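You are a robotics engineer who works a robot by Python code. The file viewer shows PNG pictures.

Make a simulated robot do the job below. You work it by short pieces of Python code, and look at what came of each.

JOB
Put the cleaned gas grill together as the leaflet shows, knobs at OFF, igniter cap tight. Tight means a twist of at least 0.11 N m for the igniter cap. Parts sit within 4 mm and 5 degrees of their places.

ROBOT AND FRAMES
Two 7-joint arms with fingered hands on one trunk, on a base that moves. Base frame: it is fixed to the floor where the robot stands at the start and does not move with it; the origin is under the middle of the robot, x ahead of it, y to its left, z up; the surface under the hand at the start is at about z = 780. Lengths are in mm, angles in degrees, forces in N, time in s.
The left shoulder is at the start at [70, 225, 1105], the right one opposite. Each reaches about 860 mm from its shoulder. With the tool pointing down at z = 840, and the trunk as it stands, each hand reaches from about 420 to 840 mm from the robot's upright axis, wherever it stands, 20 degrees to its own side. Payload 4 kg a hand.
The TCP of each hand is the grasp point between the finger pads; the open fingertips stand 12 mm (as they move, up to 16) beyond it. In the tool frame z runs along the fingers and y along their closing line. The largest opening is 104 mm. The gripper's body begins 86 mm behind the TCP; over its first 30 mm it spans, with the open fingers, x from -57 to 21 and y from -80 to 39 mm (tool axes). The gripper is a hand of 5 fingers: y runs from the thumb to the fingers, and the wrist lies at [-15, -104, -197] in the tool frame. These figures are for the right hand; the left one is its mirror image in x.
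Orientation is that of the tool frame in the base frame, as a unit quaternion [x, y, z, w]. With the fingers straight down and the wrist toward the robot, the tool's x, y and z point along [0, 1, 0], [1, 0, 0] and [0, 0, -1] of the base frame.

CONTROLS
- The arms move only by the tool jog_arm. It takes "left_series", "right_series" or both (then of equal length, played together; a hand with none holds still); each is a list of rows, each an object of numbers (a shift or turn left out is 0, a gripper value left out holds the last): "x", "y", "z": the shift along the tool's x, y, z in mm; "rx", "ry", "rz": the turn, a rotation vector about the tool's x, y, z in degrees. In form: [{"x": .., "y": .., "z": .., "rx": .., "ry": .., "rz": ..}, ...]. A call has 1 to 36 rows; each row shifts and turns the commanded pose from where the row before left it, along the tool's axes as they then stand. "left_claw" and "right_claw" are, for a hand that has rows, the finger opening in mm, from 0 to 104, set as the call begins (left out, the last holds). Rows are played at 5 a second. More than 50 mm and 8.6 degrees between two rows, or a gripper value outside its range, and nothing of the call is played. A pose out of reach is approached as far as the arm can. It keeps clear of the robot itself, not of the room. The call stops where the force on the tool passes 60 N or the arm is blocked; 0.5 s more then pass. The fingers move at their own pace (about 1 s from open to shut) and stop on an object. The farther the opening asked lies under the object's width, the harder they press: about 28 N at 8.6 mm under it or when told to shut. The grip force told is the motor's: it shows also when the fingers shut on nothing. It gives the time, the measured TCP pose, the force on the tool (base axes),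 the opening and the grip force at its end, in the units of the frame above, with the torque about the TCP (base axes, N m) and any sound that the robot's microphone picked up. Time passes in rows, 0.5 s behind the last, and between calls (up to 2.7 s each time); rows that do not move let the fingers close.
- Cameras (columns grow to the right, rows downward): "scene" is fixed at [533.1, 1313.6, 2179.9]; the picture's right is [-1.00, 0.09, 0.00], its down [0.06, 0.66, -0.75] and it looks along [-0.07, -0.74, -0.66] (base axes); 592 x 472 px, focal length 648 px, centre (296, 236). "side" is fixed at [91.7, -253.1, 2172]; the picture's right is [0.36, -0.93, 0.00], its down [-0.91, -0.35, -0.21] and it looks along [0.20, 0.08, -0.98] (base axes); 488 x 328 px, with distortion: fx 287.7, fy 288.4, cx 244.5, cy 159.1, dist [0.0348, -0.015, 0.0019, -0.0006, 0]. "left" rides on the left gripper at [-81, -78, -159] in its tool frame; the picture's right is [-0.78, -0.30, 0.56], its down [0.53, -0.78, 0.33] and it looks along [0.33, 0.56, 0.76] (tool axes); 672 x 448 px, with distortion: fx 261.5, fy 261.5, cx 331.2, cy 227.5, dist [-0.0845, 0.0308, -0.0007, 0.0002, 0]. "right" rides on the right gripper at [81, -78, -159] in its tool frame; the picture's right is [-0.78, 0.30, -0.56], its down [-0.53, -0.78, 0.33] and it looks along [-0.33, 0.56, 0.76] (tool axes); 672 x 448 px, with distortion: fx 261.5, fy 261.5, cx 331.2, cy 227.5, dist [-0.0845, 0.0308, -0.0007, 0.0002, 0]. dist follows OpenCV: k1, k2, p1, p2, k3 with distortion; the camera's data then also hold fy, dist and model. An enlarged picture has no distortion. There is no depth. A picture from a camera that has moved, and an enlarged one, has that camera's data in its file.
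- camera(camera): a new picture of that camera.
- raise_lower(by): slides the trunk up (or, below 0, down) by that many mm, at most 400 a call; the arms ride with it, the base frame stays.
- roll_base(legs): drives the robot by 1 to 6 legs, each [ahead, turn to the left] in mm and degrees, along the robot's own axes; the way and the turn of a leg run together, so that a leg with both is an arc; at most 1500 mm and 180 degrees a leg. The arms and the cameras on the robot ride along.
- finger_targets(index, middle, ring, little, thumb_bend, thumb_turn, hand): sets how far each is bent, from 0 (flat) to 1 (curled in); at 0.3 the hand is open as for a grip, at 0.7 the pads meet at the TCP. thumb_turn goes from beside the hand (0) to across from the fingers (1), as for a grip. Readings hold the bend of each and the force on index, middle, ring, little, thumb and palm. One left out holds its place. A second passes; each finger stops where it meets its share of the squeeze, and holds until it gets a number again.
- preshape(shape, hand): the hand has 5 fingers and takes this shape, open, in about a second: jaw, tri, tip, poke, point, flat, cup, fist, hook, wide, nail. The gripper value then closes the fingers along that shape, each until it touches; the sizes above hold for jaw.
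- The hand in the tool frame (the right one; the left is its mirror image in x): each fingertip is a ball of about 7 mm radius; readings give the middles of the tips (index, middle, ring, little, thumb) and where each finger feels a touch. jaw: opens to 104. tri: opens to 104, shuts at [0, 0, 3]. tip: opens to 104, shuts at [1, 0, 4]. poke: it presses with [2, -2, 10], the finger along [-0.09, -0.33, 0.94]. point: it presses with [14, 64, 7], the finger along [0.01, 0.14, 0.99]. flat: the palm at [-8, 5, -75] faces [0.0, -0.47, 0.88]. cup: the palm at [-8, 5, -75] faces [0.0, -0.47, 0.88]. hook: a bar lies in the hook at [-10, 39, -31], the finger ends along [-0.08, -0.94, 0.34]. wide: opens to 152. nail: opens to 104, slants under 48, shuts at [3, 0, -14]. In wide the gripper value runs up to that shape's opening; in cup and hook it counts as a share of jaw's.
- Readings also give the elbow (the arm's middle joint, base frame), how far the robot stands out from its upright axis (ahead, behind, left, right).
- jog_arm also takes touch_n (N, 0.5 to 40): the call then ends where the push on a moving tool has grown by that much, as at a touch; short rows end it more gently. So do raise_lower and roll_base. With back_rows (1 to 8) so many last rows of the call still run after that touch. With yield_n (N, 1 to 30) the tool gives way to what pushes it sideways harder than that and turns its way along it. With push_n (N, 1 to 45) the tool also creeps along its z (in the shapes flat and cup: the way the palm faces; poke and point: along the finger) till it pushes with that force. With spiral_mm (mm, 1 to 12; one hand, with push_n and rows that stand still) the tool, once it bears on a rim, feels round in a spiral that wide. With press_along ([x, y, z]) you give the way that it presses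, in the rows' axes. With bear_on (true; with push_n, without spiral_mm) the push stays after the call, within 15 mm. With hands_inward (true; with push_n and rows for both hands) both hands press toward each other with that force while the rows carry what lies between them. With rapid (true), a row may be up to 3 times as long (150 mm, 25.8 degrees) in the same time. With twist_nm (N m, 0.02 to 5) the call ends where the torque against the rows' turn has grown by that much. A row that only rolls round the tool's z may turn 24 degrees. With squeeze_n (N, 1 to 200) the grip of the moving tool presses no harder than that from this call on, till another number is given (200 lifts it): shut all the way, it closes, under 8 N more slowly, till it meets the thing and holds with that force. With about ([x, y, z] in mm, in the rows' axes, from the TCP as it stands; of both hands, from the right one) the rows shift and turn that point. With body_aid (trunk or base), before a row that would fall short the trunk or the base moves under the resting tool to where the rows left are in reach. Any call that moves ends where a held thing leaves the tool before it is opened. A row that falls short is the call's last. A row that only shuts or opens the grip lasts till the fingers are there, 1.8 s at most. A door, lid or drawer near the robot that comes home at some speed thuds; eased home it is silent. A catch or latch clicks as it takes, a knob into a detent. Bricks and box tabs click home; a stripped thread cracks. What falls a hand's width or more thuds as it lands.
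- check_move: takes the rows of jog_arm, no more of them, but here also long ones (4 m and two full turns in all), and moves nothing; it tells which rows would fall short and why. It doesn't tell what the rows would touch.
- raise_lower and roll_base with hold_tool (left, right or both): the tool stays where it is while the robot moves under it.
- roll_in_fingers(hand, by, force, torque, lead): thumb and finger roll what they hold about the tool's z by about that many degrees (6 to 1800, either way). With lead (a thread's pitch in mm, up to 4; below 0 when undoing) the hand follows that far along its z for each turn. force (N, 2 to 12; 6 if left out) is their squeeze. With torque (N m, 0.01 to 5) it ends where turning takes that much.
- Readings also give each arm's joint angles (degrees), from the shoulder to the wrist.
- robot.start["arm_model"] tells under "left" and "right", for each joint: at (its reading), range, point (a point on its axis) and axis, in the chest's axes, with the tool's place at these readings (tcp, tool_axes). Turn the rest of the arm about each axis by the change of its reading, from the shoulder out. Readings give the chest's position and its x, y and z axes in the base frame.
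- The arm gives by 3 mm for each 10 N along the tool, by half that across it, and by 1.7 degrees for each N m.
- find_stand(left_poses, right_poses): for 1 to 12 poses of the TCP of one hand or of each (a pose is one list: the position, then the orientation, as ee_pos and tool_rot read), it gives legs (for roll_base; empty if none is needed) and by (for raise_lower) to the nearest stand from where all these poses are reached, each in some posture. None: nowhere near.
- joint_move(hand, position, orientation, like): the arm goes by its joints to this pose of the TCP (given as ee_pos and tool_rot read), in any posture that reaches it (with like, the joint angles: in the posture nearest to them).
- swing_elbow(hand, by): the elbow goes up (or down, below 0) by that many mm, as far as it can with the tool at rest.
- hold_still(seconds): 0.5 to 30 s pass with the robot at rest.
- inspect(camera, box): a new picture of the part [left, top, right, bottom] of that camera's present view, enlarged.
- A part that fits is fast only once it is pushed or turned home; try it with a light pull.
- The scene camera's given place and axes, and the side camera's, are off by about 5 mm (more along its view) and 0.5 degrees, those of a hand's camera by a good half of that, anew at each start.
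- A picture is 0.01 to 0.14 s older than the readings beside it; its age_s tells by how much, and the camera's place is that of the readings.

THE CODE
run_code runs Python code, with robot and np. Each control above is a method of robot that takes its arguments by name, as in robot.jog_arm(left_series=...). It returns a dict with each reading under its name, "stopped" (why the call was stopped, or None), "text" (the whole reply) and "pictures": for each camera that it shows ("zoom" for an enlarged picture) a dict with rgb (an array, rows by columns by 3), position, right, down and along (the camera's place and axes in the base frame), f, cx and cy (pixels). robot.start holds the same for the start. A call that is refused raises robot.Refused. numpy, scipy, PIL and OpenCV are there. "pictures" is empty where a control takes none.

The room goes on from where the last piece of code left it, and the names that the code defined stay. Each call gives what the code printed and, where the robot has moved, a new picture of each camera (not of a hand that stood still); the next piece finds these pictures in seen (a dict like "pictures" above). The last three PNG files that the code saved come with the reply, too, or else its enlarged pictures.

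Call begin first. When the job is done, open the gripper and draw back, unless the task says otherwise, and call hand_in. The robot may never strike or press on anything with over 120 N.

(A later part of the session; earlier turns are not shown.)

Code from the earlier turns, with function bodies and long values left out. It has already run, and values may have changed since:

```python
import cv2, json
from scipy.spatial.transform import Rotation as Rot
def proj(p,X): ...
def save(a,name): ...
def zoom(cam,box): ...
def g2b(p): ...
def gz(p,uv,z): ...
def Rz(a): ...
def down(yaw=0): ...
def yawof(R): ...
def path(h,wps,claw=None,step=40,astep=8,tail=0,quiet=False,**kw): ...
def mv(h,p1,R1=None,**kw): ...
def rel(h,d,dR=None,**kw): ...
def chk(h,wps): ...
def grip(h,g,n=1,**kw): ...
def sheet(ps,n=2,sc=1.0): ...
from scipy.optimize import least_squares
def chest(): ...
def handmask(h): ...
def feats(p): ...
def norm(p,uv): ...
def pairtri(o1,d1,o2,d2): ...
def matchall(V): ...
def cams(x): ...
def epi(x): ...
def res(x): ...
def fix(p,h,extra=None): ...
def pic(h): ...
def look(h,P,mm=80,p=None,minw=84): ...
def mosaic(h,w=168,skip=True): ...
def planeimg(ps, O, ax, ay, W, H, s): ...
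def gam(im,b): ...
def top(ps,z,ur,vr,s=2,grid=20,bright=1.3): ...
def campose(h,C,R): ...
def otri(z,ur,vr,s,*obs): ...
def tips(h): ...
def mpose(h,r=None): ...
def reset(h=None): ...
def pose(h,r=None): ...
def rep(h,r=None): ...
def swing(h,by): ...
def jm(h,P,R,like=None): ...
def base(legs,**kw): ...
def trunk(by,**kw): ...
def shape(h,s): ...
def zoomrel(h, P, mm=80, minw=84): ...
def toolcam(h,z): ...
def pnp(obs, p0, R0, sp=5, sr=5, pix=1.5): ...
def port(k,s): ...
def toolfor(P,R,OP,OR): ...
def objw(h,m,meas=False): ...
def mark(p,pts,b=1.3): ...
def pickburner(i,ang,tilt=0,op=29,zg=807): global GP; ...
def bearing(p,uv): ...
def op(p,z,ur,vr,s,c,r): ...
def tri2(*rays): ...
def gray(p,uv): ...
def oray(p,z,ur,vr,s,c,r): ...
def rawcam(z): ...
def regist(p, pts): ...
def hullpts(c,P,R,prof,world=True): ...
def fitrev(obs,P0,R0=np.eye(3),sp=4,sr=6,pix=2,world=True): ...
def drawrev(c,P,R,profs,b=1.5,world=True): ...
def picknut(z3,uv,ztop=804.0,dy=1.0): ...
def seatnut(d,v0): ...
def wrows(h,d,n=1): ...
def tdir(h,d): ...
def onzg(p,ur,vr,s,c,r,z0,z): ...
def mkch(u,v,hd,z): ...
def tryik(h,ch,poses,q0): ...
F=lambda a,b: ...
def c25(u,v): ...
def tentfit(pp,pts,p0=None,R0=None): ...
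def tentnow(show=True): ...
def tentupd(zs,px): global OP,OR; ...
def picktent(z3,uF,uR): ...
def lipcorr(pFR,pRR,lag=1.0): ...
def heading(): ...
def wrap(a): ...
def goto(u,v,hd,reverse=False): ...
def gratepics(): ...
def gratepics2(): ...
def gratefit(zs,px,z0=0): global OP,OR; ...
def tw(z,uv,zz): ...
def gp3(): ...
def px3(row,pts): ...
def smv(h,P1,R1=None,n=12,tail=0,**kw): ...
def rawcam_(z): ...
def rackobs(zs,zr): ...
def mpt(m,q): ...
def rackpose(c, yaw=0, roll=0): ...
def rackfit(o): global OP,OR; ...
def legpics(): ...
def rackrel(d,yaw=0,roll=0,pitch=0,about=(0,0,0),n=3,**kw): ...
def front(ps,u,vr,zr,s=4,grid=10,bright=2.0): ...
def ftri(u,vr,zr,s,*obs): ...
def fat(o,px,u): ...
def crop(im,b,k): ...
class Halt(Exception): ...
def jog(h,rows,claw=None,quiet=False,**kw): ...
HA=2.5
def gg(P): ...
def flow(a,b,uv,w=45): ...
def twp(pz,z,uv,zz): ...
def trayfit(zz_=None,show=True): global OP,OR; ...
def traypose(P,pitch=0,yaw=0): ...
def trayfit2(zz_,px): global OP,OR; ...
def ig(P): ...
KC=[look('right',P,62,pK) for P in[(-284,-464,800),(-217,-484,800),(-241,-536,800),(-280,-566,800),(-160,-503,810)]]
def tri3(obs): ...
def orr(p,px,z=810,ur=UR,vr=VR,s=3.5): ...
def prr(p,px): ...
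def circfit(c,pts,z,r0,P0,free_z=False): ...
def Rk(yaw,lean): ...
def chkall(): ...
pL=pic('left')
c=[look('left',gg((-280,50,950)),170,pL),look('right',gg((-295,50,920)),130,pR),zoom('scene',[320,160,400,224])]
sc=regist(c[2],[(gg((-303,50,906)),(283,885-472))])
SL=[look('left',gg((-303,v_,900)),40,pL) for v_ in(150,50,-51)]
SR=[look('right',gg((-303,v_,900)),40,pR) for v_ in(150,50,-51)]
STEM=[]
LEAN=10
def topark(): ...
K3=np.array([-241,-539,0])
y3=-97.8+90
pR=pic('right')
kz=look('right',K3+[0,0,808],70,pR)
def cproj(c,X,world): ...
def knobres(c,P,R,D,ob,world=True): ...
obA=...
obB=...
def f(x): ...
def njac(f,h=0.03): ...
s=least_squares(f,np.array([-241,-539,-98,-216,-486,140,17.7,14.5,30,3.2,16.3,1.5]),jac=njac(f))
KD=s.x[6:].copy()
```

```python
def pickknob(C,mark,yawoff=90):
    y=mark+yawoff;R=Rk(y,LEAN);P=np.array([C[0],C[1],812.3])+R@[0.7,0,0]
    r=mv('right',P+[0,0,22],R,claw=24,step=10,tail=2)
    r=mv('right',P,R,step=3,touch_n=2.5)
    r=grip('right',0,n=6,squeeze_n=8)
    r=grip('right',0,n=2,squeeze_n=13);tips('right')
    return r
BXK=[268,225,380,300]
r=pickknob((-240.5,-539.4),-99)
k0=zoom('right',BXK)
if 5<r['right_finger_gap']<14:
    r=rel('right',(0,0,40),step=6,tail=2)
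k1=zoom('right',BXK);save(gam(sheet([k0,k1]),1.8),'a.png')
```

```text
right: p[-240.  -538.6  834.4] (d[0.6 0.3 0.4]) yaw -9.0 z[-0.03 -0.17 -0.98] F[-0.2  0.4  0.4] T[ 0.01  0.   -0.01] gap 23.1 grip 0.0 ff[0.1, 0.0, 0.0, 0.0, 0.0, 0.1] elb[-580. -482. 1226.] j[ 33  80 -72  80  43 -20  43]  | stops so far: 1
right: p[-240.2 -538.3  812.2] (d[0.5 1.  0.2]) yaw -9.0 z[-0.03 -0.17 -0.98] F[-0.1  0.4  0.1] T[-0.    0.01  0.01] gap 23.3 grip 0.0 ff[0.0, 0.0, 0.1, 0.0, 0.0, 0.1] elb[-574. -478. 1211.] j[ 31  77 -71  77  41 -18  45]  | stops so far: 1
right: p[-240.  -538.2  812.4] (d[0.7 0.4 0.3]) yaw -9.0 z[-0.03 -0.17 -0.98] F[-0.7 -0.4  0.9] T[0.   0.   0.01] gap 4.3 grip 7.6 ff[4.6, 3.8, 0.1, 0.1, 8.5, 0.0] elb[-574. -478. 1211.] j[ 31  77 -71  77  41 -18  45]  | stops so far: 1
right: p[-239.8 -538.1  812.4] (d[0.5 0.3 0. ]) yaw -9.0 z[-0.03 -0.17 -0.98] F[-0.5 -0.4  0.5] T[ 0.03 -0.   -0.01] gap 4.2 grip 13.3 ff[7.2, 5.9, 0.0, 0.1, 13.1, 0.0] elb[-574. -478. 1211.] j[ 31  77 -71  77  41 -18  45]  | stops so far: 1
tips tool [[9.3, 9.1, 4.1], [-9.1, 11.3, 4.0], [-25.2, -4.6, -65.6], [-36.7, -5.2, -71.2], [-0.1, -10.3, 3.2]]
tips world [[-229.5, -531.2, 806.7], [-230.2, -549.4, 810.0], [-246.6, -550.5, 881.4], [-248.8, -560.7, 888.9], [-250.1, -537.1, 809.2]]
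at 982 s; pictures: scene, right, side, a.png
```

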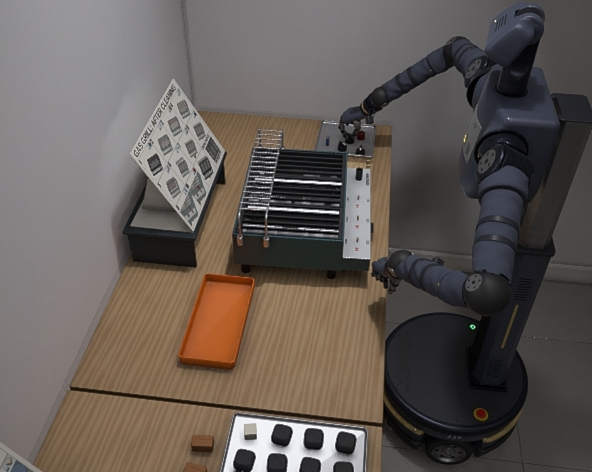

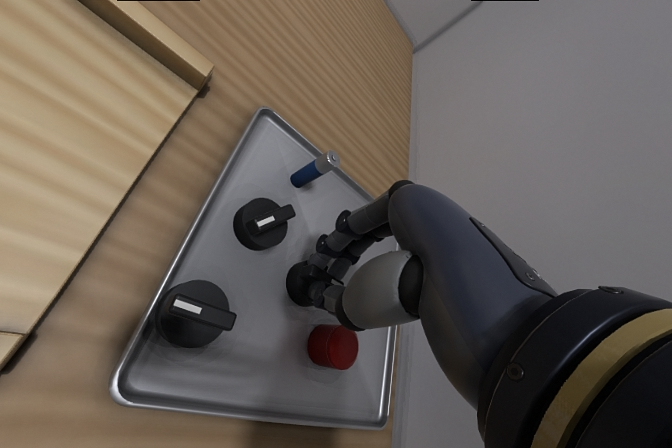

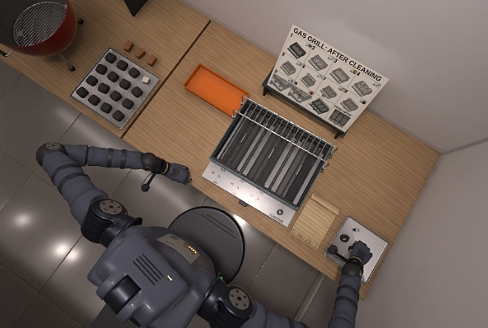

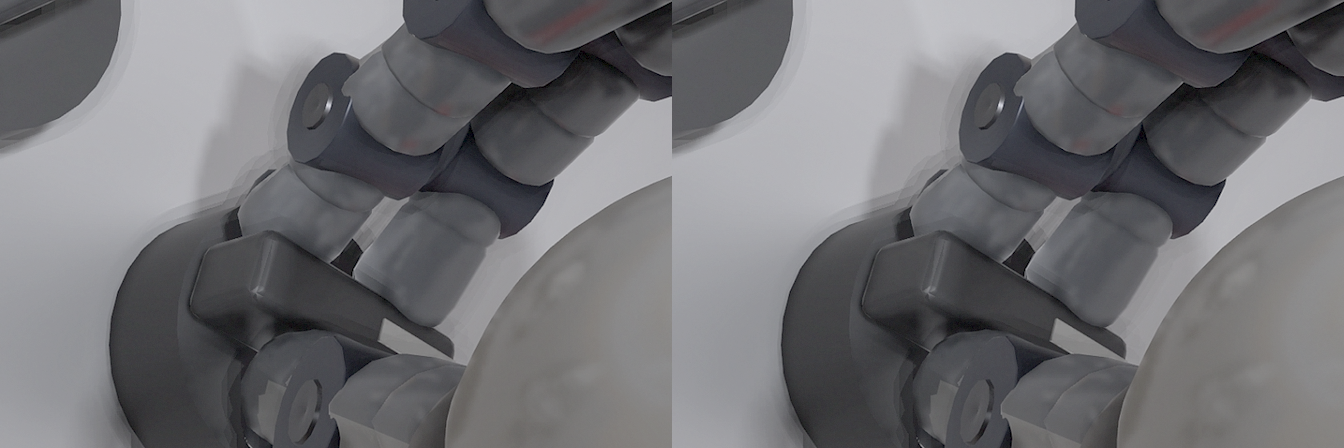

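```python
BXK=[266,242,378,317]
k0=zoom('right',BXK);pk0=pose('right')
r=rel('right',(0,0,40),step=6,tail=3)
k1=zoom('right',BXK);save(gam(sheet([k0,k1]),1.8),'a.png')
```

```text
right: p[-240.  -538.1  852.3] (d[-0.5 -0.  -0.3]) yaw -9.0 z[-0.03 -0.17 -0.98] F[ 0.3  0.2 -0.7] T[-0.02  0.01  0.02] gap 3.5 grip 12.7 ff[7.2, 6.3, 0.1, 0.0, 13.3, 0.1] elb[-587. -483. 1239.] j[ 33  82 -71  83  46 -21  41]  | stops so far: 1
at 984 s; pictures: scene, right, side, a.png
```

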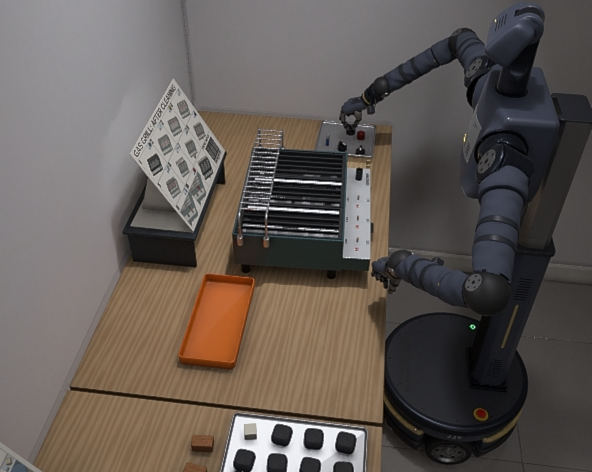

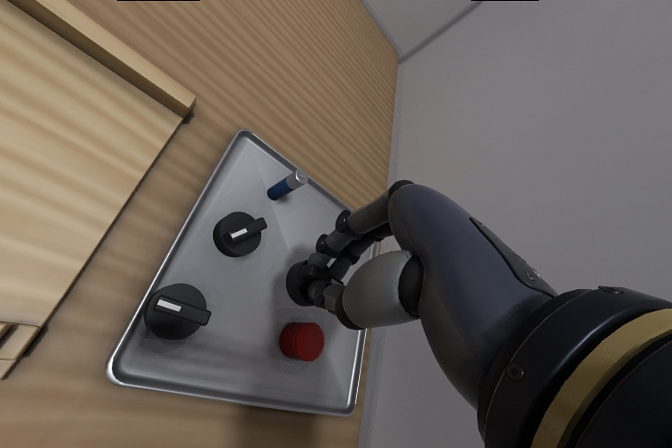

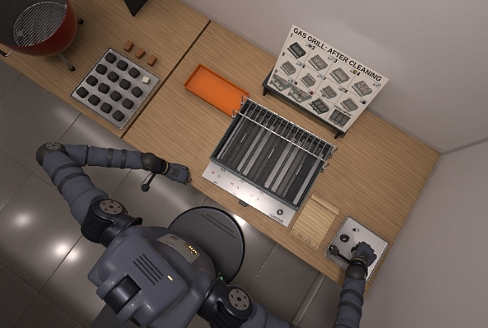

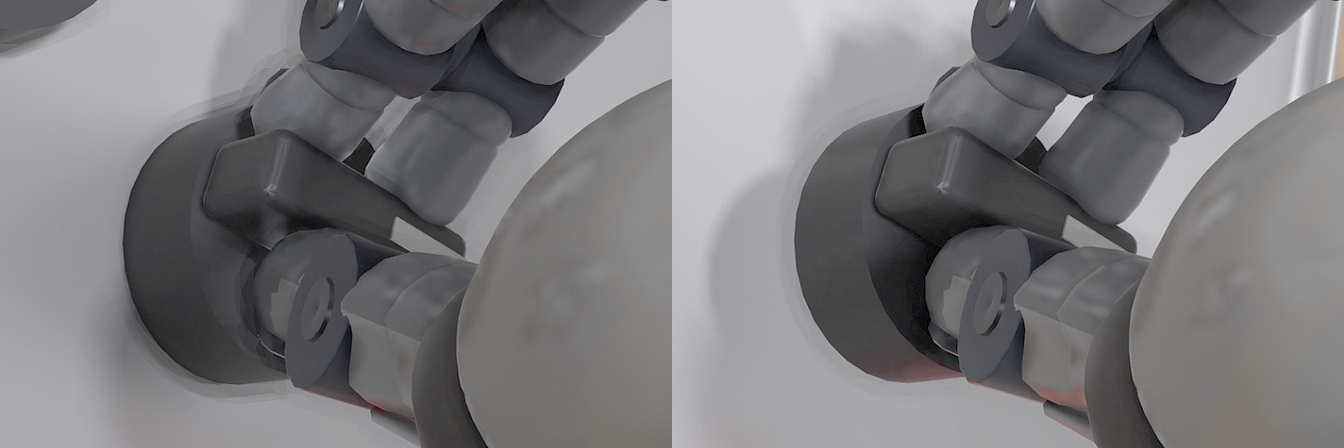

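```python
Pk,Rk3=np.array([-239.87,-539.41,784]),Rz(-99.14)
CL=Rk3.T@(gz(kz,(275,101),812.6)-Pk);CR=Rk3.T@(gz(kz,(248,168),812.6)-Pk);print(CL,CR)
def knobfit(obs,P0,R0,sp=3,sr=(3,3,10),world=False):
    # obs: list of (camera, dict); pose of the knob's bottom centre
    def pr(x): return P0+x[:3],R0@Rot.from_rotvec(np.radians(x[3:])).as_matrix()
    def f(x):
        P,R=pr(x);o=[]
        for c,ob in obs:
            o+=list(knobres(c,P,R,KD,ob,world))
            for k_,m in(('cL',CL),('cR',CR)):
                if k_ in ob: o+=list((cproj(c,P+R@m,world)[0]-ob[k_])*0.6)
        return np.r_[np.array(o)/1.5,x[:3]/sp,x[3:]/np.array(sr)]
    s=least_squares(f,np.zeros(6),jac=njac(f));print('knob shift',s.x.round(2),'rms',(1.5*np.sqrt(np.mean(s.fun[:-6]**2))).round(1),'sd',np.sqrt(np.diag(np.linalg.inv(s.jac.T@s.jac))).round(2))
    return pr(s.x)
def sh(d,dx=672,dy=0): return {k_:([(a-dx,b-dy) for a,b in v] if isinstance(v,list) else (v[0]-dx,v[1]-dy)) for k_,v in d.items()}
ob=sh(dict(sil=[(794,240),(800,195),(818,155),(847,126),(885,114),(800,285),(818,330),(850,364),(890,381),(925,380)],top=[(864,235),(869,190),(872,280),(893,322),(925,358)],iL=(1067,216),iR=(1061,238),cL=(954,131),cR=(943,189)))
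OP0=pk0[1].T@(np.array([-240.3,-539.2,784])-pk0[0]);OR0=pk0[1].T@Rz(-99)
OP,OR=knobfit([(toolcam('right',k1),ob)],OP0,OR0,sp=1.5,sr=(1.5,1.5,10));print(OP0,OP)
def knobpose(S,h,d=(0,0),yaw=0): return toolfor(np.array([S[0]+d[0],S[1]+d[1],S[2]+h]),Rz(HA+yaw),OP,OR)
P,R=knobpose(STEM[2],20);print(P,yawof(R),R[:,2])
def tostem(P,R): return path('right',[((-280,-400,1000),down(20)),(gg((-290,-200,1020)),Rk(70,10)),((P[0],P[1],1000),R),(P,R)],step=35,tail=2)
r=tostem(P,R)
def kpics(S,h=8):
    pL=pic('left');pR=pic('right')
    c=[look('left',S+[0,0,h],55,pL,minw=70),look('right',S+[0,0,h],70,pR),zoom('right',BXK)]
    save(gam(sheet(c),1.8),'a.png');return c
c=kpics(STEM[2],22)
```

```text
[-16.53   3.44  28.6 ] [-15.94  -4.23  28.6 ]
knob shift [-1.42  0.7  -0.06 -2.2   0.2   3.26] rms 1.1 sd [0.23 0.23 0.68 0.39 0.43 0.76]
[ 3.81 -0.33 28.13] [ 2.39  0.37 28.07]
[-295.74  -58.35  954.62] 89.2337464016564 [ 0.18  0.04 -0.98]
right: p[-296.3  -58.   955.4] (d[-0.1  0.1  0.2]) yaw 89.6 z[ 0.18  0.04 -0.98] F[ 0.8 -0.8 -0.6] T[ 0.01  0.   -0.03] gap 3.5 grip 12.7 ff[6.6, 6.1, 0.0, 0.0, 12.7, 0.0] elb[-481. -432. 1171.] j[ 49  59 -70 124  77 -49 -37]  | stops so far: 1
at 989 s; pictures: scene, right, side, a.png
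```

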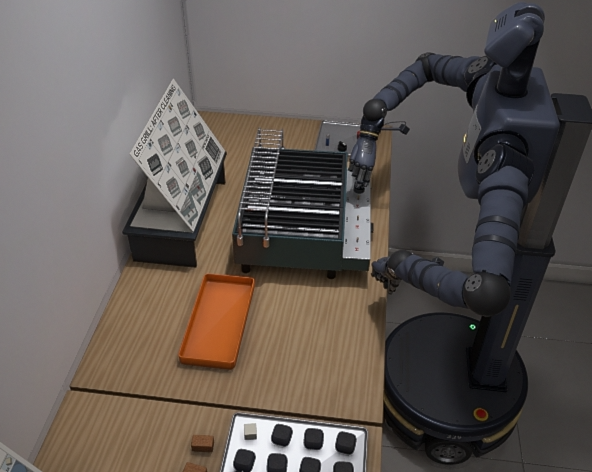

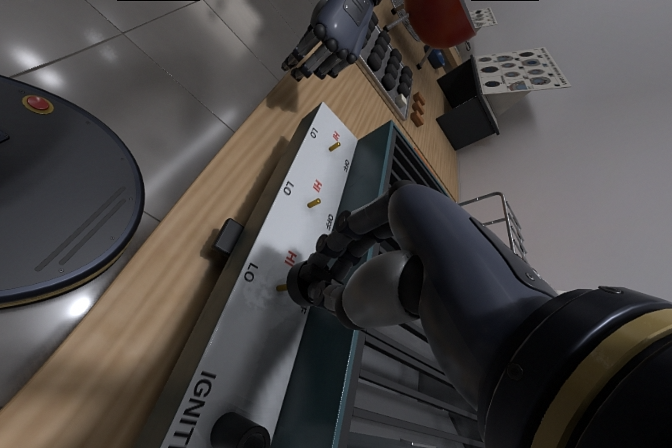

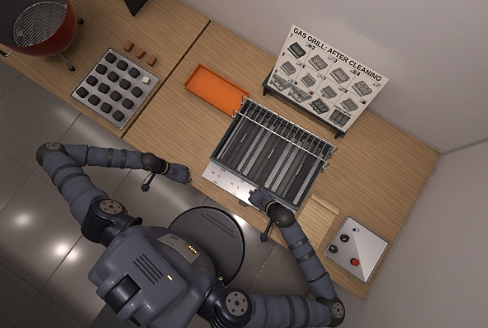

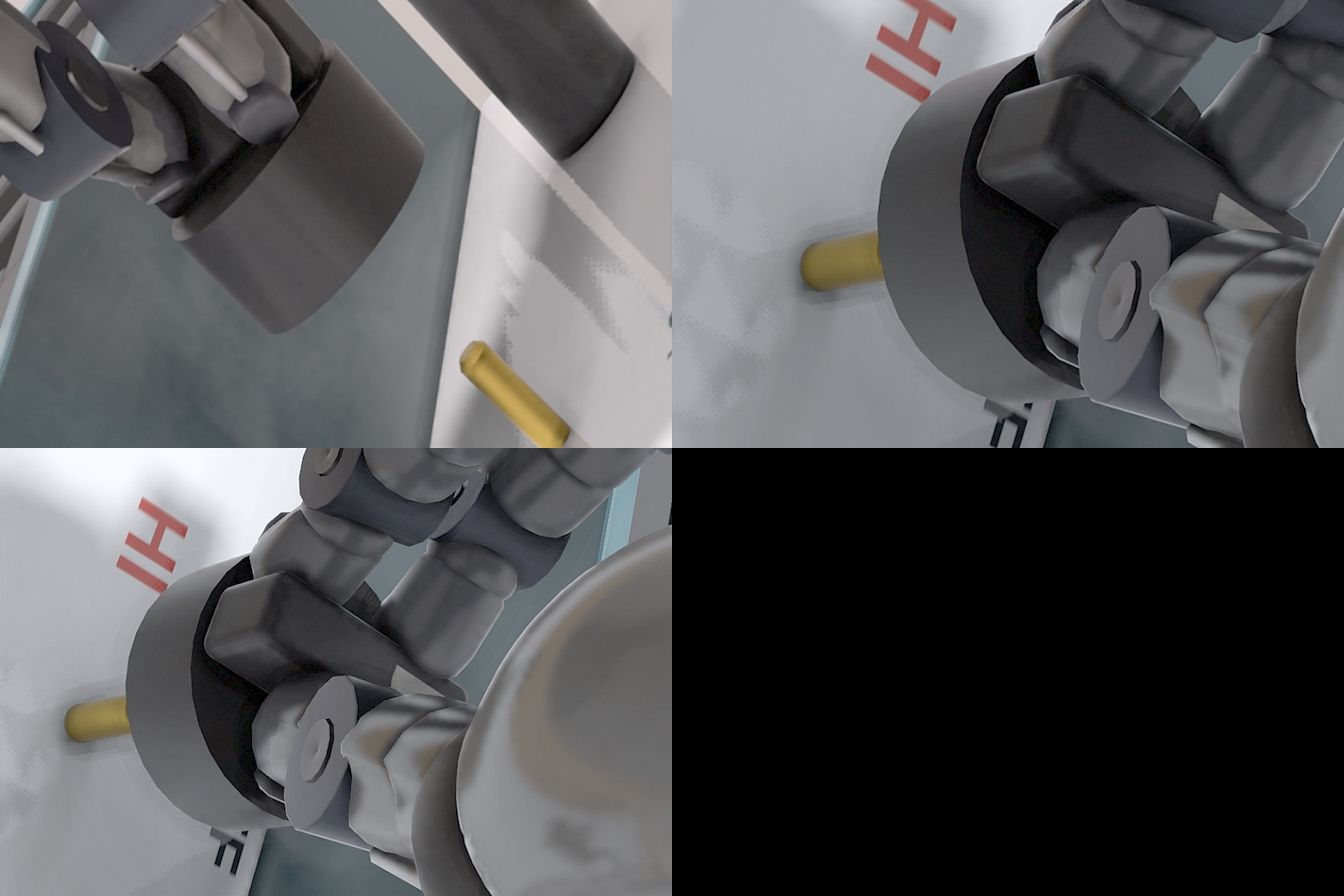

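```python
def knobcheck(c,S,ltop,lob,rbase,rob):
    global OP,OR
    cl=regist(c[0],[(S,ltop)]);cr=regist(c[1],[(S-[0,0,15.9],rbase)])
    p,R=pose('right');P,Rw=knobfit([(cl,lob),(cr,rob)],p+R@OP,R@OR,sp=3,sr=(3,3,6),world=True)
    print('bottom centre - stem top',(P-S).round(2),'tilt/yaw',Rot.from_matrix(Rz(-HA)@Rw).as_rotvec(degrees=True).round(1))
    OP,OR=R.T@(P-p),R.T@Rw
    save(sheet([drawrev(x,P,Rw,[[(0,18),(14.85,18)],[(14.85,18)]],1.8) for x in(cl,cr)]),'b.png')
knobcheck(c,STEM[2],(472,356),dict(sil=[(174,236),(210,270),(245,305),(277,333),(300,323),(340,288),(380,238),(412,190),(424,155),(415,135),(375,88),(335,44)]),(150,268),
 sh(dict(sil=[(877,222),(884,170),(903,125),(940,85),(985,66),(885,275),(903,325),(935,368),(985,397),(1030,402)],top=[(960,210),(966,155),(970,270),(993,318),(1030,358)],iL=(1221,194),iR=(1214,221),cL=(1084,78),cR=(1070,148))))
```

```text
cam shift [-0.2 -0.1 -0.1] spread [0. 0. 0.]
cam shift [-1.   0.4 -0.4] spread [0. 0. 0.]
knob shift [ 0.67  0.05  0.7   0.82 -1.9  -4.04] rms 1.5 sd [0.08 0.09 0.07 0.23 0.23 0.6 ]
bottom centre - stem top [ 0.25  0.36 21.5 ] tilt/yaw [ 0.7 -2.1 -3.7]
at 989 s; pictures: b.png
```

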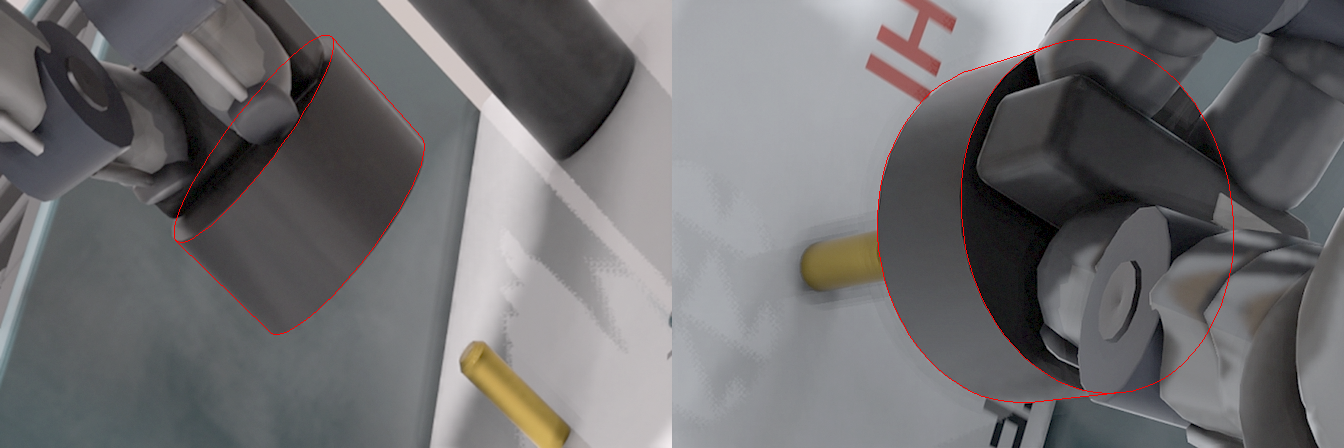

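```python
r=mv('right',*knobpose(STEM[2],3),step=5,astep=1.5,tail=2)
print((objw('right',(0,0,0))-STEM[2]).round(1))
c0=kpics(STEM[2],6)
r=rel('right',(0,0,-17),step=1.5,touch_n=4)
print((objw('right',(0,0,0))-STEM[2]).round(1))
c=kpics(STEM[2],0)
save(gam(sheet(c0[:2]+c[:2]),1.8),'a.png')
```

```text
right: p[-295.6  -58.6  936.9] (d[-0.3 -0.5 -0.2]) yaw 93.0 z[ 0.14  0.03 -0.99] F[ 0.1  0.  -0.6] T[ 0.02 -0.06 -0.02] gap 3.7 grip 13.5 ff[7.2, 6.1, 0.0, 0.1, 13.0, 0.0] elb[-478. -425. 1163.] j[ 48  57 -71 119  82 -50 -43]  | stops so far: 1
[-0.3 -0.4  2.8]
right: p[-295.3  -58.3  920.4] (d[0.6 0.6 1. ]) yaw 93.0 z[ 0.14  0.03 -0.99] F[ 0.4 -0.1 -0.1] T[-0.01 -0.02  0.02] gap 3.7 grip 13.2 ff[7.4, 6.1, 0.0, 0.0, 13.0, 0.0] elb[-475. -422. 1157.] j[ 47  56 -72 118  81 -49 -44]  | stops so far: 1
[ -0.   -0.1 -13.7]
at 993 s; pictures: scene, right, side, a.png
```

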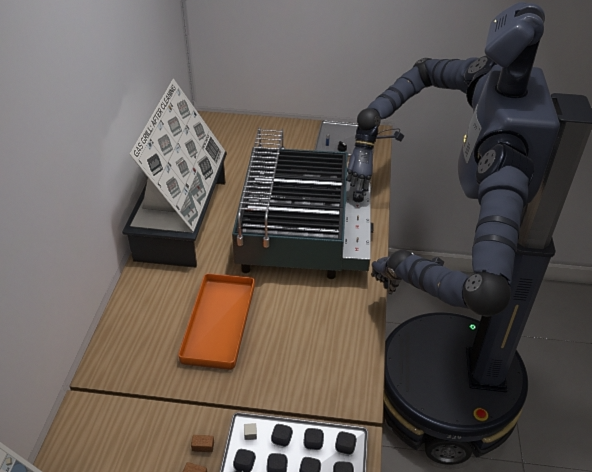

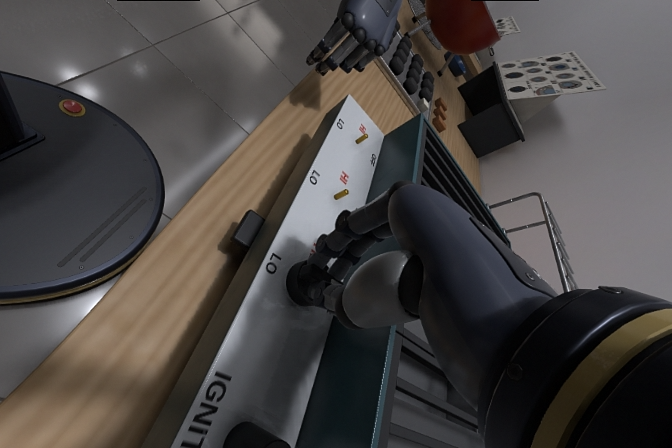

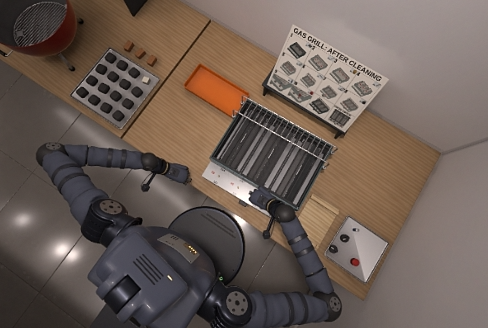

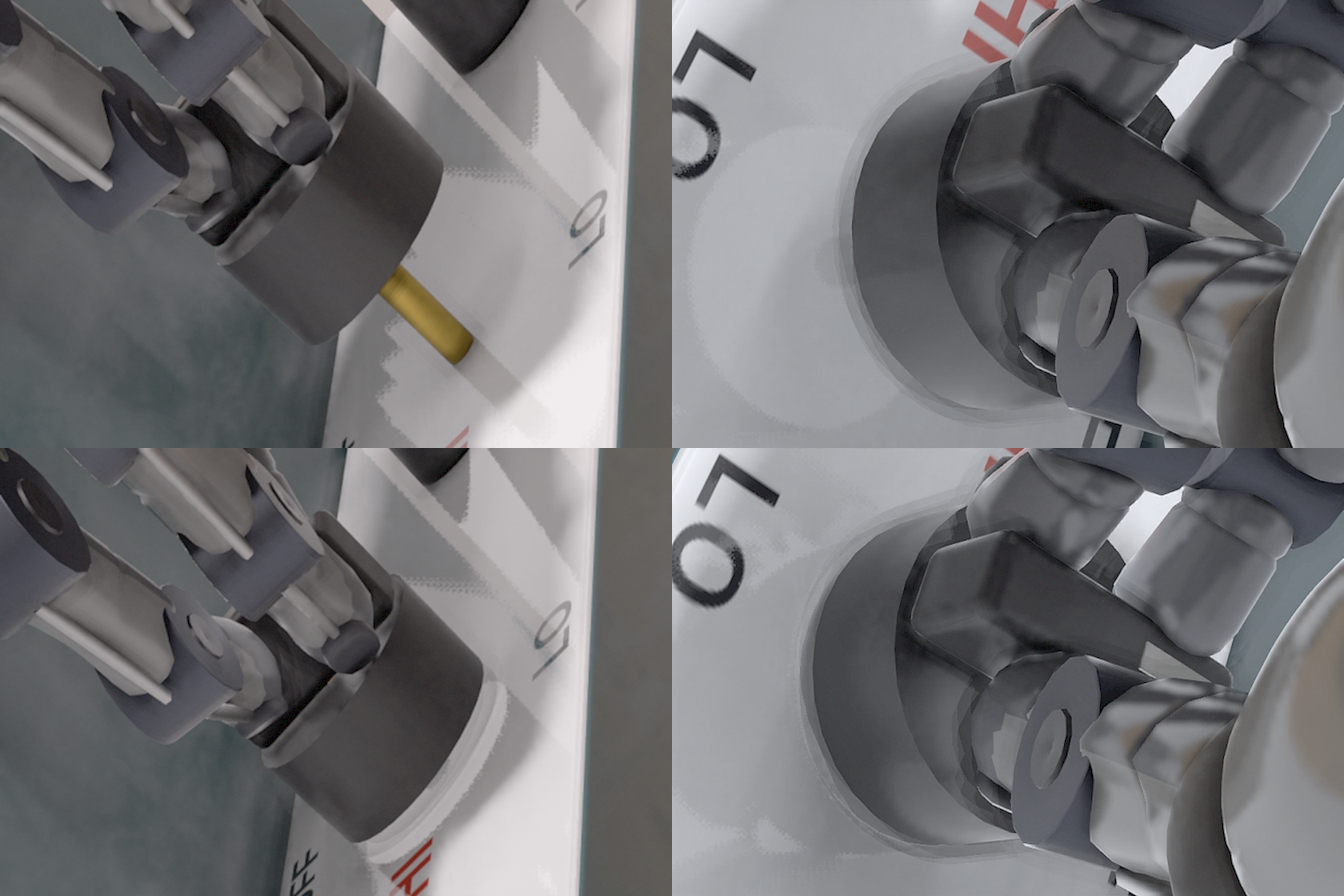

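```python
def knobcheck2(c,S,lob,rob):
    p,R=pose('right');obs=([(c[0],lob)] if lob else [])+[(c[1],rob)]
    P,Rw=knobfit(obs,p+R@OP,R@OR,sp=3,sr=(2,2,6),world=True)
    print('bottom centre - stem top',(P-S).round(2),'tilt/yaw',Rot.from_matrix(Rz(-HA)@Rw).as_rotvec(degrees=True).round(1))
knobcheck2(c,STEM[2],sh(dict(sil=[(265,765),(300,800),(335,830),(358,842),(385,832),(420,795),(455,745),(478,700),(483,678),(470,655),(435,615),(402,578)]),0,448),
 sh(dict(sil=[(813,672),(820,615),(842,570),(880,530),(925,513),(820,725),(838,775),(870,820),(915,843),(960,847)],top=[(895,660),(902,605),(905,720),(928,768),(965,805)],iL=(1147,641),iR=(1138,669),cL=(1012,533),cR=(997,603)),672,448))
save(gam(sheet([c[2]]),2),'a.png');tips('right')
```

```text
knob shift [ 0.14  1.5   0.75 -1.1   1.07  1.75] rms 2.0 sd [0.08 0.09 0.08 0.24 0.26 0.62]
bottom centre - stem top [  0.11   1.35 -12.92] tilt/yaw [-1.   1.3  1.5]
tips tool [[8.2, 8.9, 4.0], [-9.4, 10.3, 3.1], [-25.2, -4.6, -65.6], [-36.7, -5.2, -71.2], [-0.1, -10.3, 3.2]]
tips world [[-303.3, -49.7, 915.5], [-286.1, -47.5, 918.9], [-279.3, -63.9, 988.7], [-268.7, -64.2, 995.9], [-294.3, -68.5, 917.0]]
at 993 s; pictures: a.png
```

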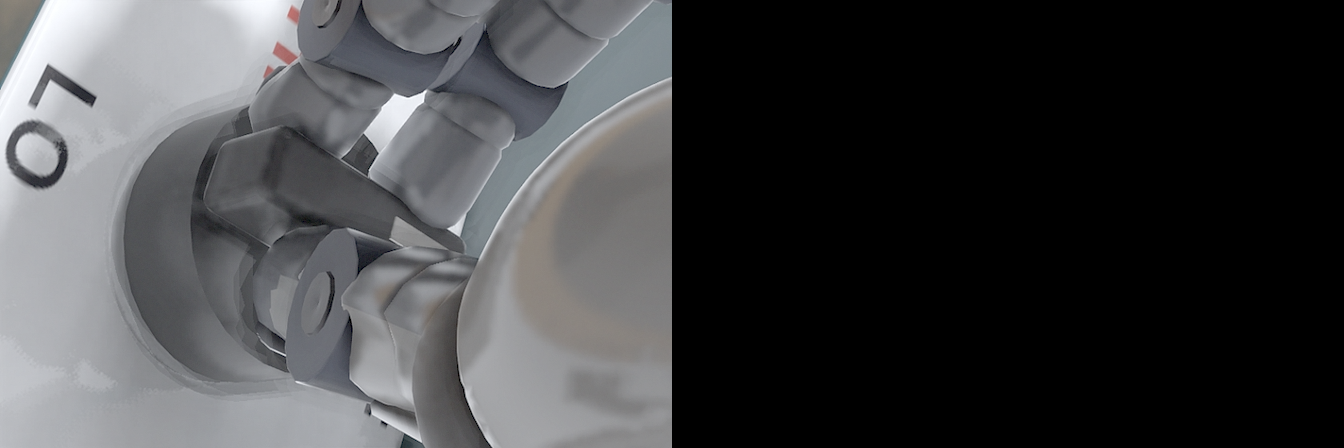

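```python
r=rel('right',(0,0,0),Rz(-0.7))
r=rel('right',(0,0,-9),step=1,touch_n=10)
print((objw('right',(0,0,0))-STEM[2]).round(1));print([l for l in r['text'].split('\n') if 'sound' in l or 'heard' in l]);tips('right')
c=kpics(STEM[2],0)
```

```text
right: p[-295.3  -58.2  920.4] (d[-0.1  0.5 -0.1]) yaw 92.3 z[ 0.14  0.03 -0.99] F[-0.1  0.3 -0.6] T[-0.01  0.05 -0.04] gap 3.7 grip 13.2 ff[6.9, 6.3, 0.0, 0.1, 13.1, 0.1] elb[-476. -424. 1156.] j[ 47  56 -72 118  80 -49 -44]  | stops so far: 1
right: p[-295.2  -56.8  921.6] (d[0. 0. 0.]) yaw 92.3 z[ 0.14  0.03 -0.99] F[ 0.7 -0.4  1.9] T[ 0.   -0.02  0.  ] gap 3.7 grip 13.3 ff[7.6, 6.5, 0.0, 0.0, 14.3, 0.0] elb[-475. -425. 1158.] j[ 47  56 -72 118  80 -49 -44] | STOP: stopped in row 6 (right hand): the force on the tool changed by as much as was asked; the commanded pose now lies on the row's line, as far along as the tool got | heard: snap ; stops so far: 1 ; stopped in row 6 (right hand): the force on the tool changed by as much as was asked; the commanded pose now lies on the row's line, as far along as the tool got
[  0.1   1.4 -12.4]
['heard: snap']
tips tool [[8.2, 8.9, 4.0], [-9.0, 10.4, 2.8], [-25.2, -4.6, -65.6], [-36.7, -5.2, -71.2], [-0.1, -10.3, 3.2]]
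tips world [[-303.1, -48.0, 916.7], [-286.3, -46.0, 920.4], [-279.2, -62.5, 989.9], [-268.6, -62.9, 997.1], [-294.3, -66.9, 918.2]]
at 995 s; pictures: scene, side, a.png
```

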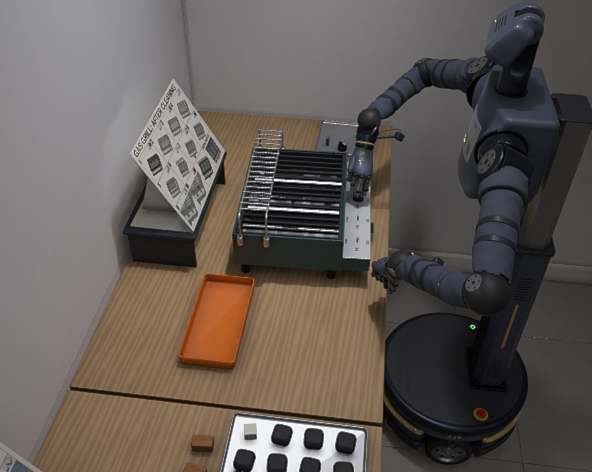

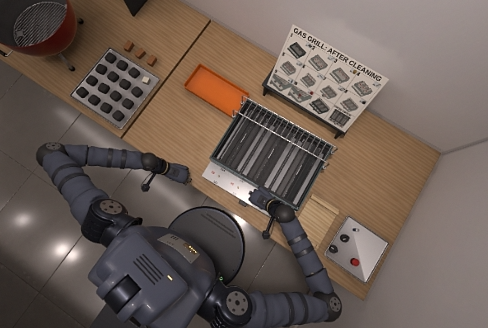

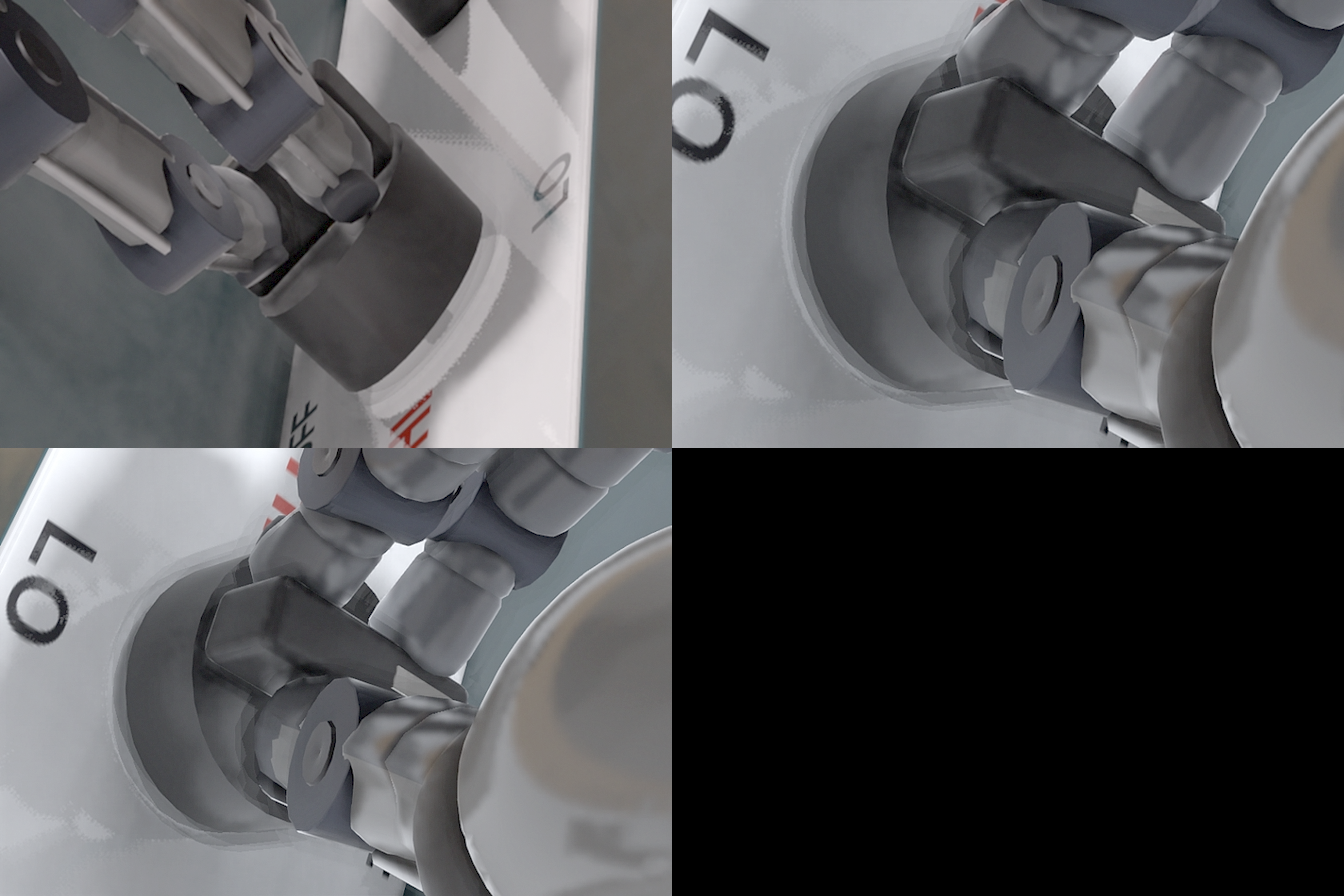

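```python
r=rel('right',(0,0,4),step=0.5,touch_n=4.5)
r=rel('right',(0,0,-0.5))
r=grip('right',26,n=4)
r=rel('right',(-6,0,50),step=10,tail=1)
pR=pic('right');kz2=look('right',STEM[2],95,pR)
def paneltop(ps,z,v0,w=50,s=6):
    return gam(planeimg(ps,gg((-305+w,v0+w,z)),Rz(HA)@[0,-1,0],Rz(HA)@[-1,0,0],2*w,2*w,s),1.5)
save(np.hstack([paneltop([kz2],923,-51),paneltop([kz2],890.5,-51)]),'a.png');save(gam(kz2['rgb'],1.6),'b.png')
```

```text
right: p[-295.   -56.8  921.9] (d[0. 0. 0.]) yaw 92.4 z[ 0.14  0.03 -0.99] F[-1.1 -0.2 -0.2] T[-0.01  0.01  0.02] gap 3.6 grip 13.2 ff[6.8, 6.1, 0.1, 0.0, 13.1, 0.0] elb[-475. -425. 1158.] j[ 47  56 -72 118  80 -49 -44] | STOP: stopped in row 8 (right hand): the force on the tool changed by as much as was asked; the commanded pose now lies on the row's line, as far along as the tool got | stops so far: 1 ; stopped in row 8 (right hand): the force on the tool changed by as much as was asked; the commanded pose now lies on the row's line, as far along as the tool got
right: p[-295.   -56.9  921.7] (d[ 0.  -0.1  0.2]) yaw 92.4 z[ 0.14  0.03 -0.99] F[-0.7  1.9 -1.2] T[-0.02 -0.01  0.01] gap 3.6 grip 12.8 ff[7.2, 6.6, 0.0, 0.1, 12.2, 0.0] elb[-475. -422. 1156.] j[ 47  56 -72 118  80 -49 -44]  | stops so far: 1
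right: p[-294.8  -57.5  921.4] (d[ 0.2 -1.  -0.6]) yaw 92.4 z[ 0.14  0.03 -0.99] F[-0.6 -0.6 -0.8] T[-0.05  0.02  0.  ] gap 23.5 grip 0.2 ff[0.0, 0.1, 0.1, 0.0, 0.0, 0.1] elb[-475. -422. 1156.] j[ 47  56 -72 118  80 -49 -44]  | stops so far: 1
right: p[-300.6  -57.3  971.7] (d[0.6 0.5 0.8]) yaw 92.4 z[ 0.14  0.03 -0.99] F[-0.2 -0.6  0.2] T[ 0.03 -0.01 -0.02] gap 23.5 grip 0.0 ff[0.0, 0.1, 0.0, 0.1, 0.1, 0.0] elb[-474. -430. 1175.] j[ 51  58 -69 124  83 -54 -39]  | stops so far: 1
at 1002 s; pictures: scene, right, side, a.png, b.png
```

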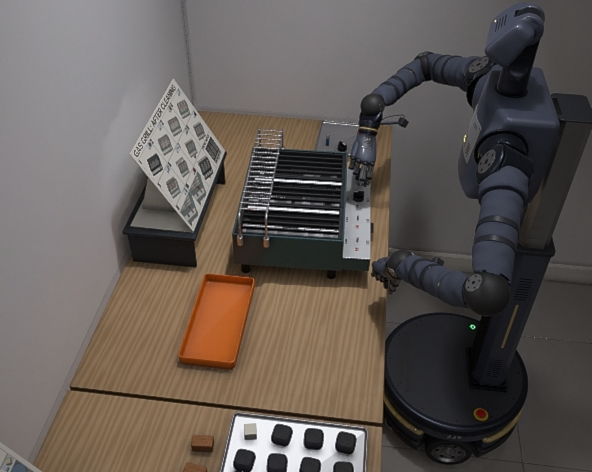

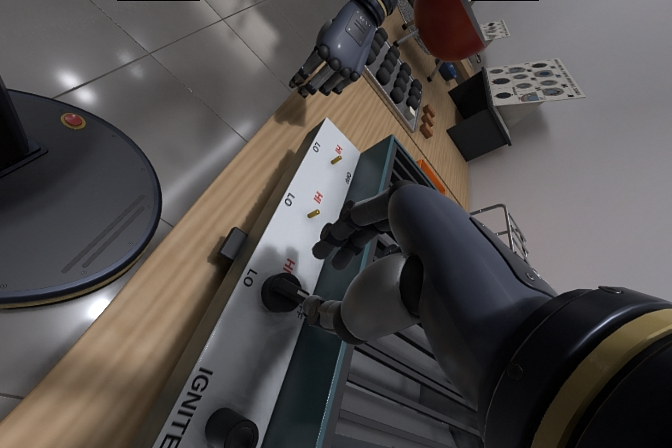

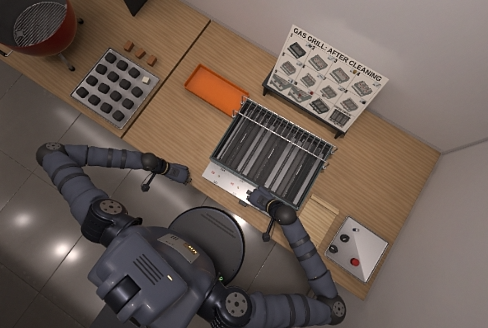

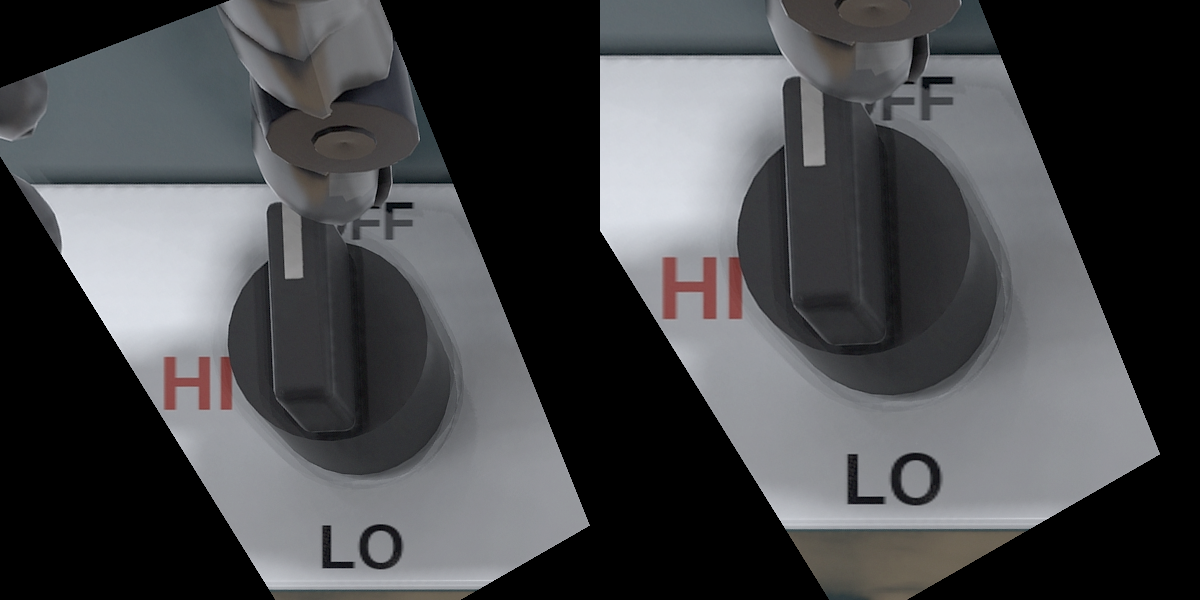

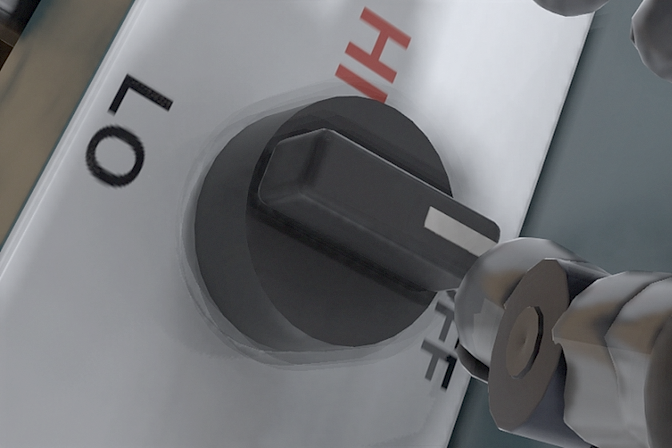

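```python
r=topark()
K2=np.array([-216.2,-486,0])
W=[((-230,-470,920),down(-60)),(K2+[0,0,880],Rk(-130.5,LEAN)),(K2+[0,0,850],Rk(-130.5,LEAN))]
r=chk('right',W+[(K2+[0,0,811],None)]);assert 'every row' in r['text']
r=path('right',W,claw=30,step=30,tail=2)
pR=pic('right');kz=look('right',K2+[0,0,808],70,pR);save(gam(kz['rgb'],1.6),'a.png')
```

```text
right: p[-280.9 -381.3  999.5] (d[-0.5 -0.7 -0.3]) yaw 19.9 z[ 0.  0. -1.] F[ 0.3 -0.1  0.6] T[ 0.05 -0.01 -0.01] gap 23.3 grip 0.1 ff[0.0, 0.1, 0.0, 0.1, 0.1, 0.0] elb[-650. -484. 1324.] j[ 46 101 -70 114  94 -29  -9]  | stops so far: 1
every row is in reach
right fingertips at the last pose, as now bent (base frame): [[162.0, -729.0, 807.0], [152.0, -715.0, 810.0], [170.0, -695.0, 872.0], [165.0, -686.0, 880.0], [189.0, -697.0, 809.0]]
right: p[-216.4 -485.4  851.1] (d[-0.2  0.5  1. ]) yaw -130.5 z[-0.13  0.11 -0.98] F[-0.6  0.2  0.1] T[-0.    0.01 -0.05] gap 27.2 grip 0.0 ff[0.0, 0.0, 0.0, 0.0, 0.1, 0.1] elb[-427. -386. 1152.] j[  54   46  -65   46   50 -102  125]  | stops so far: 1
at 1009 s; pictures: scene, right, side, a.png
```

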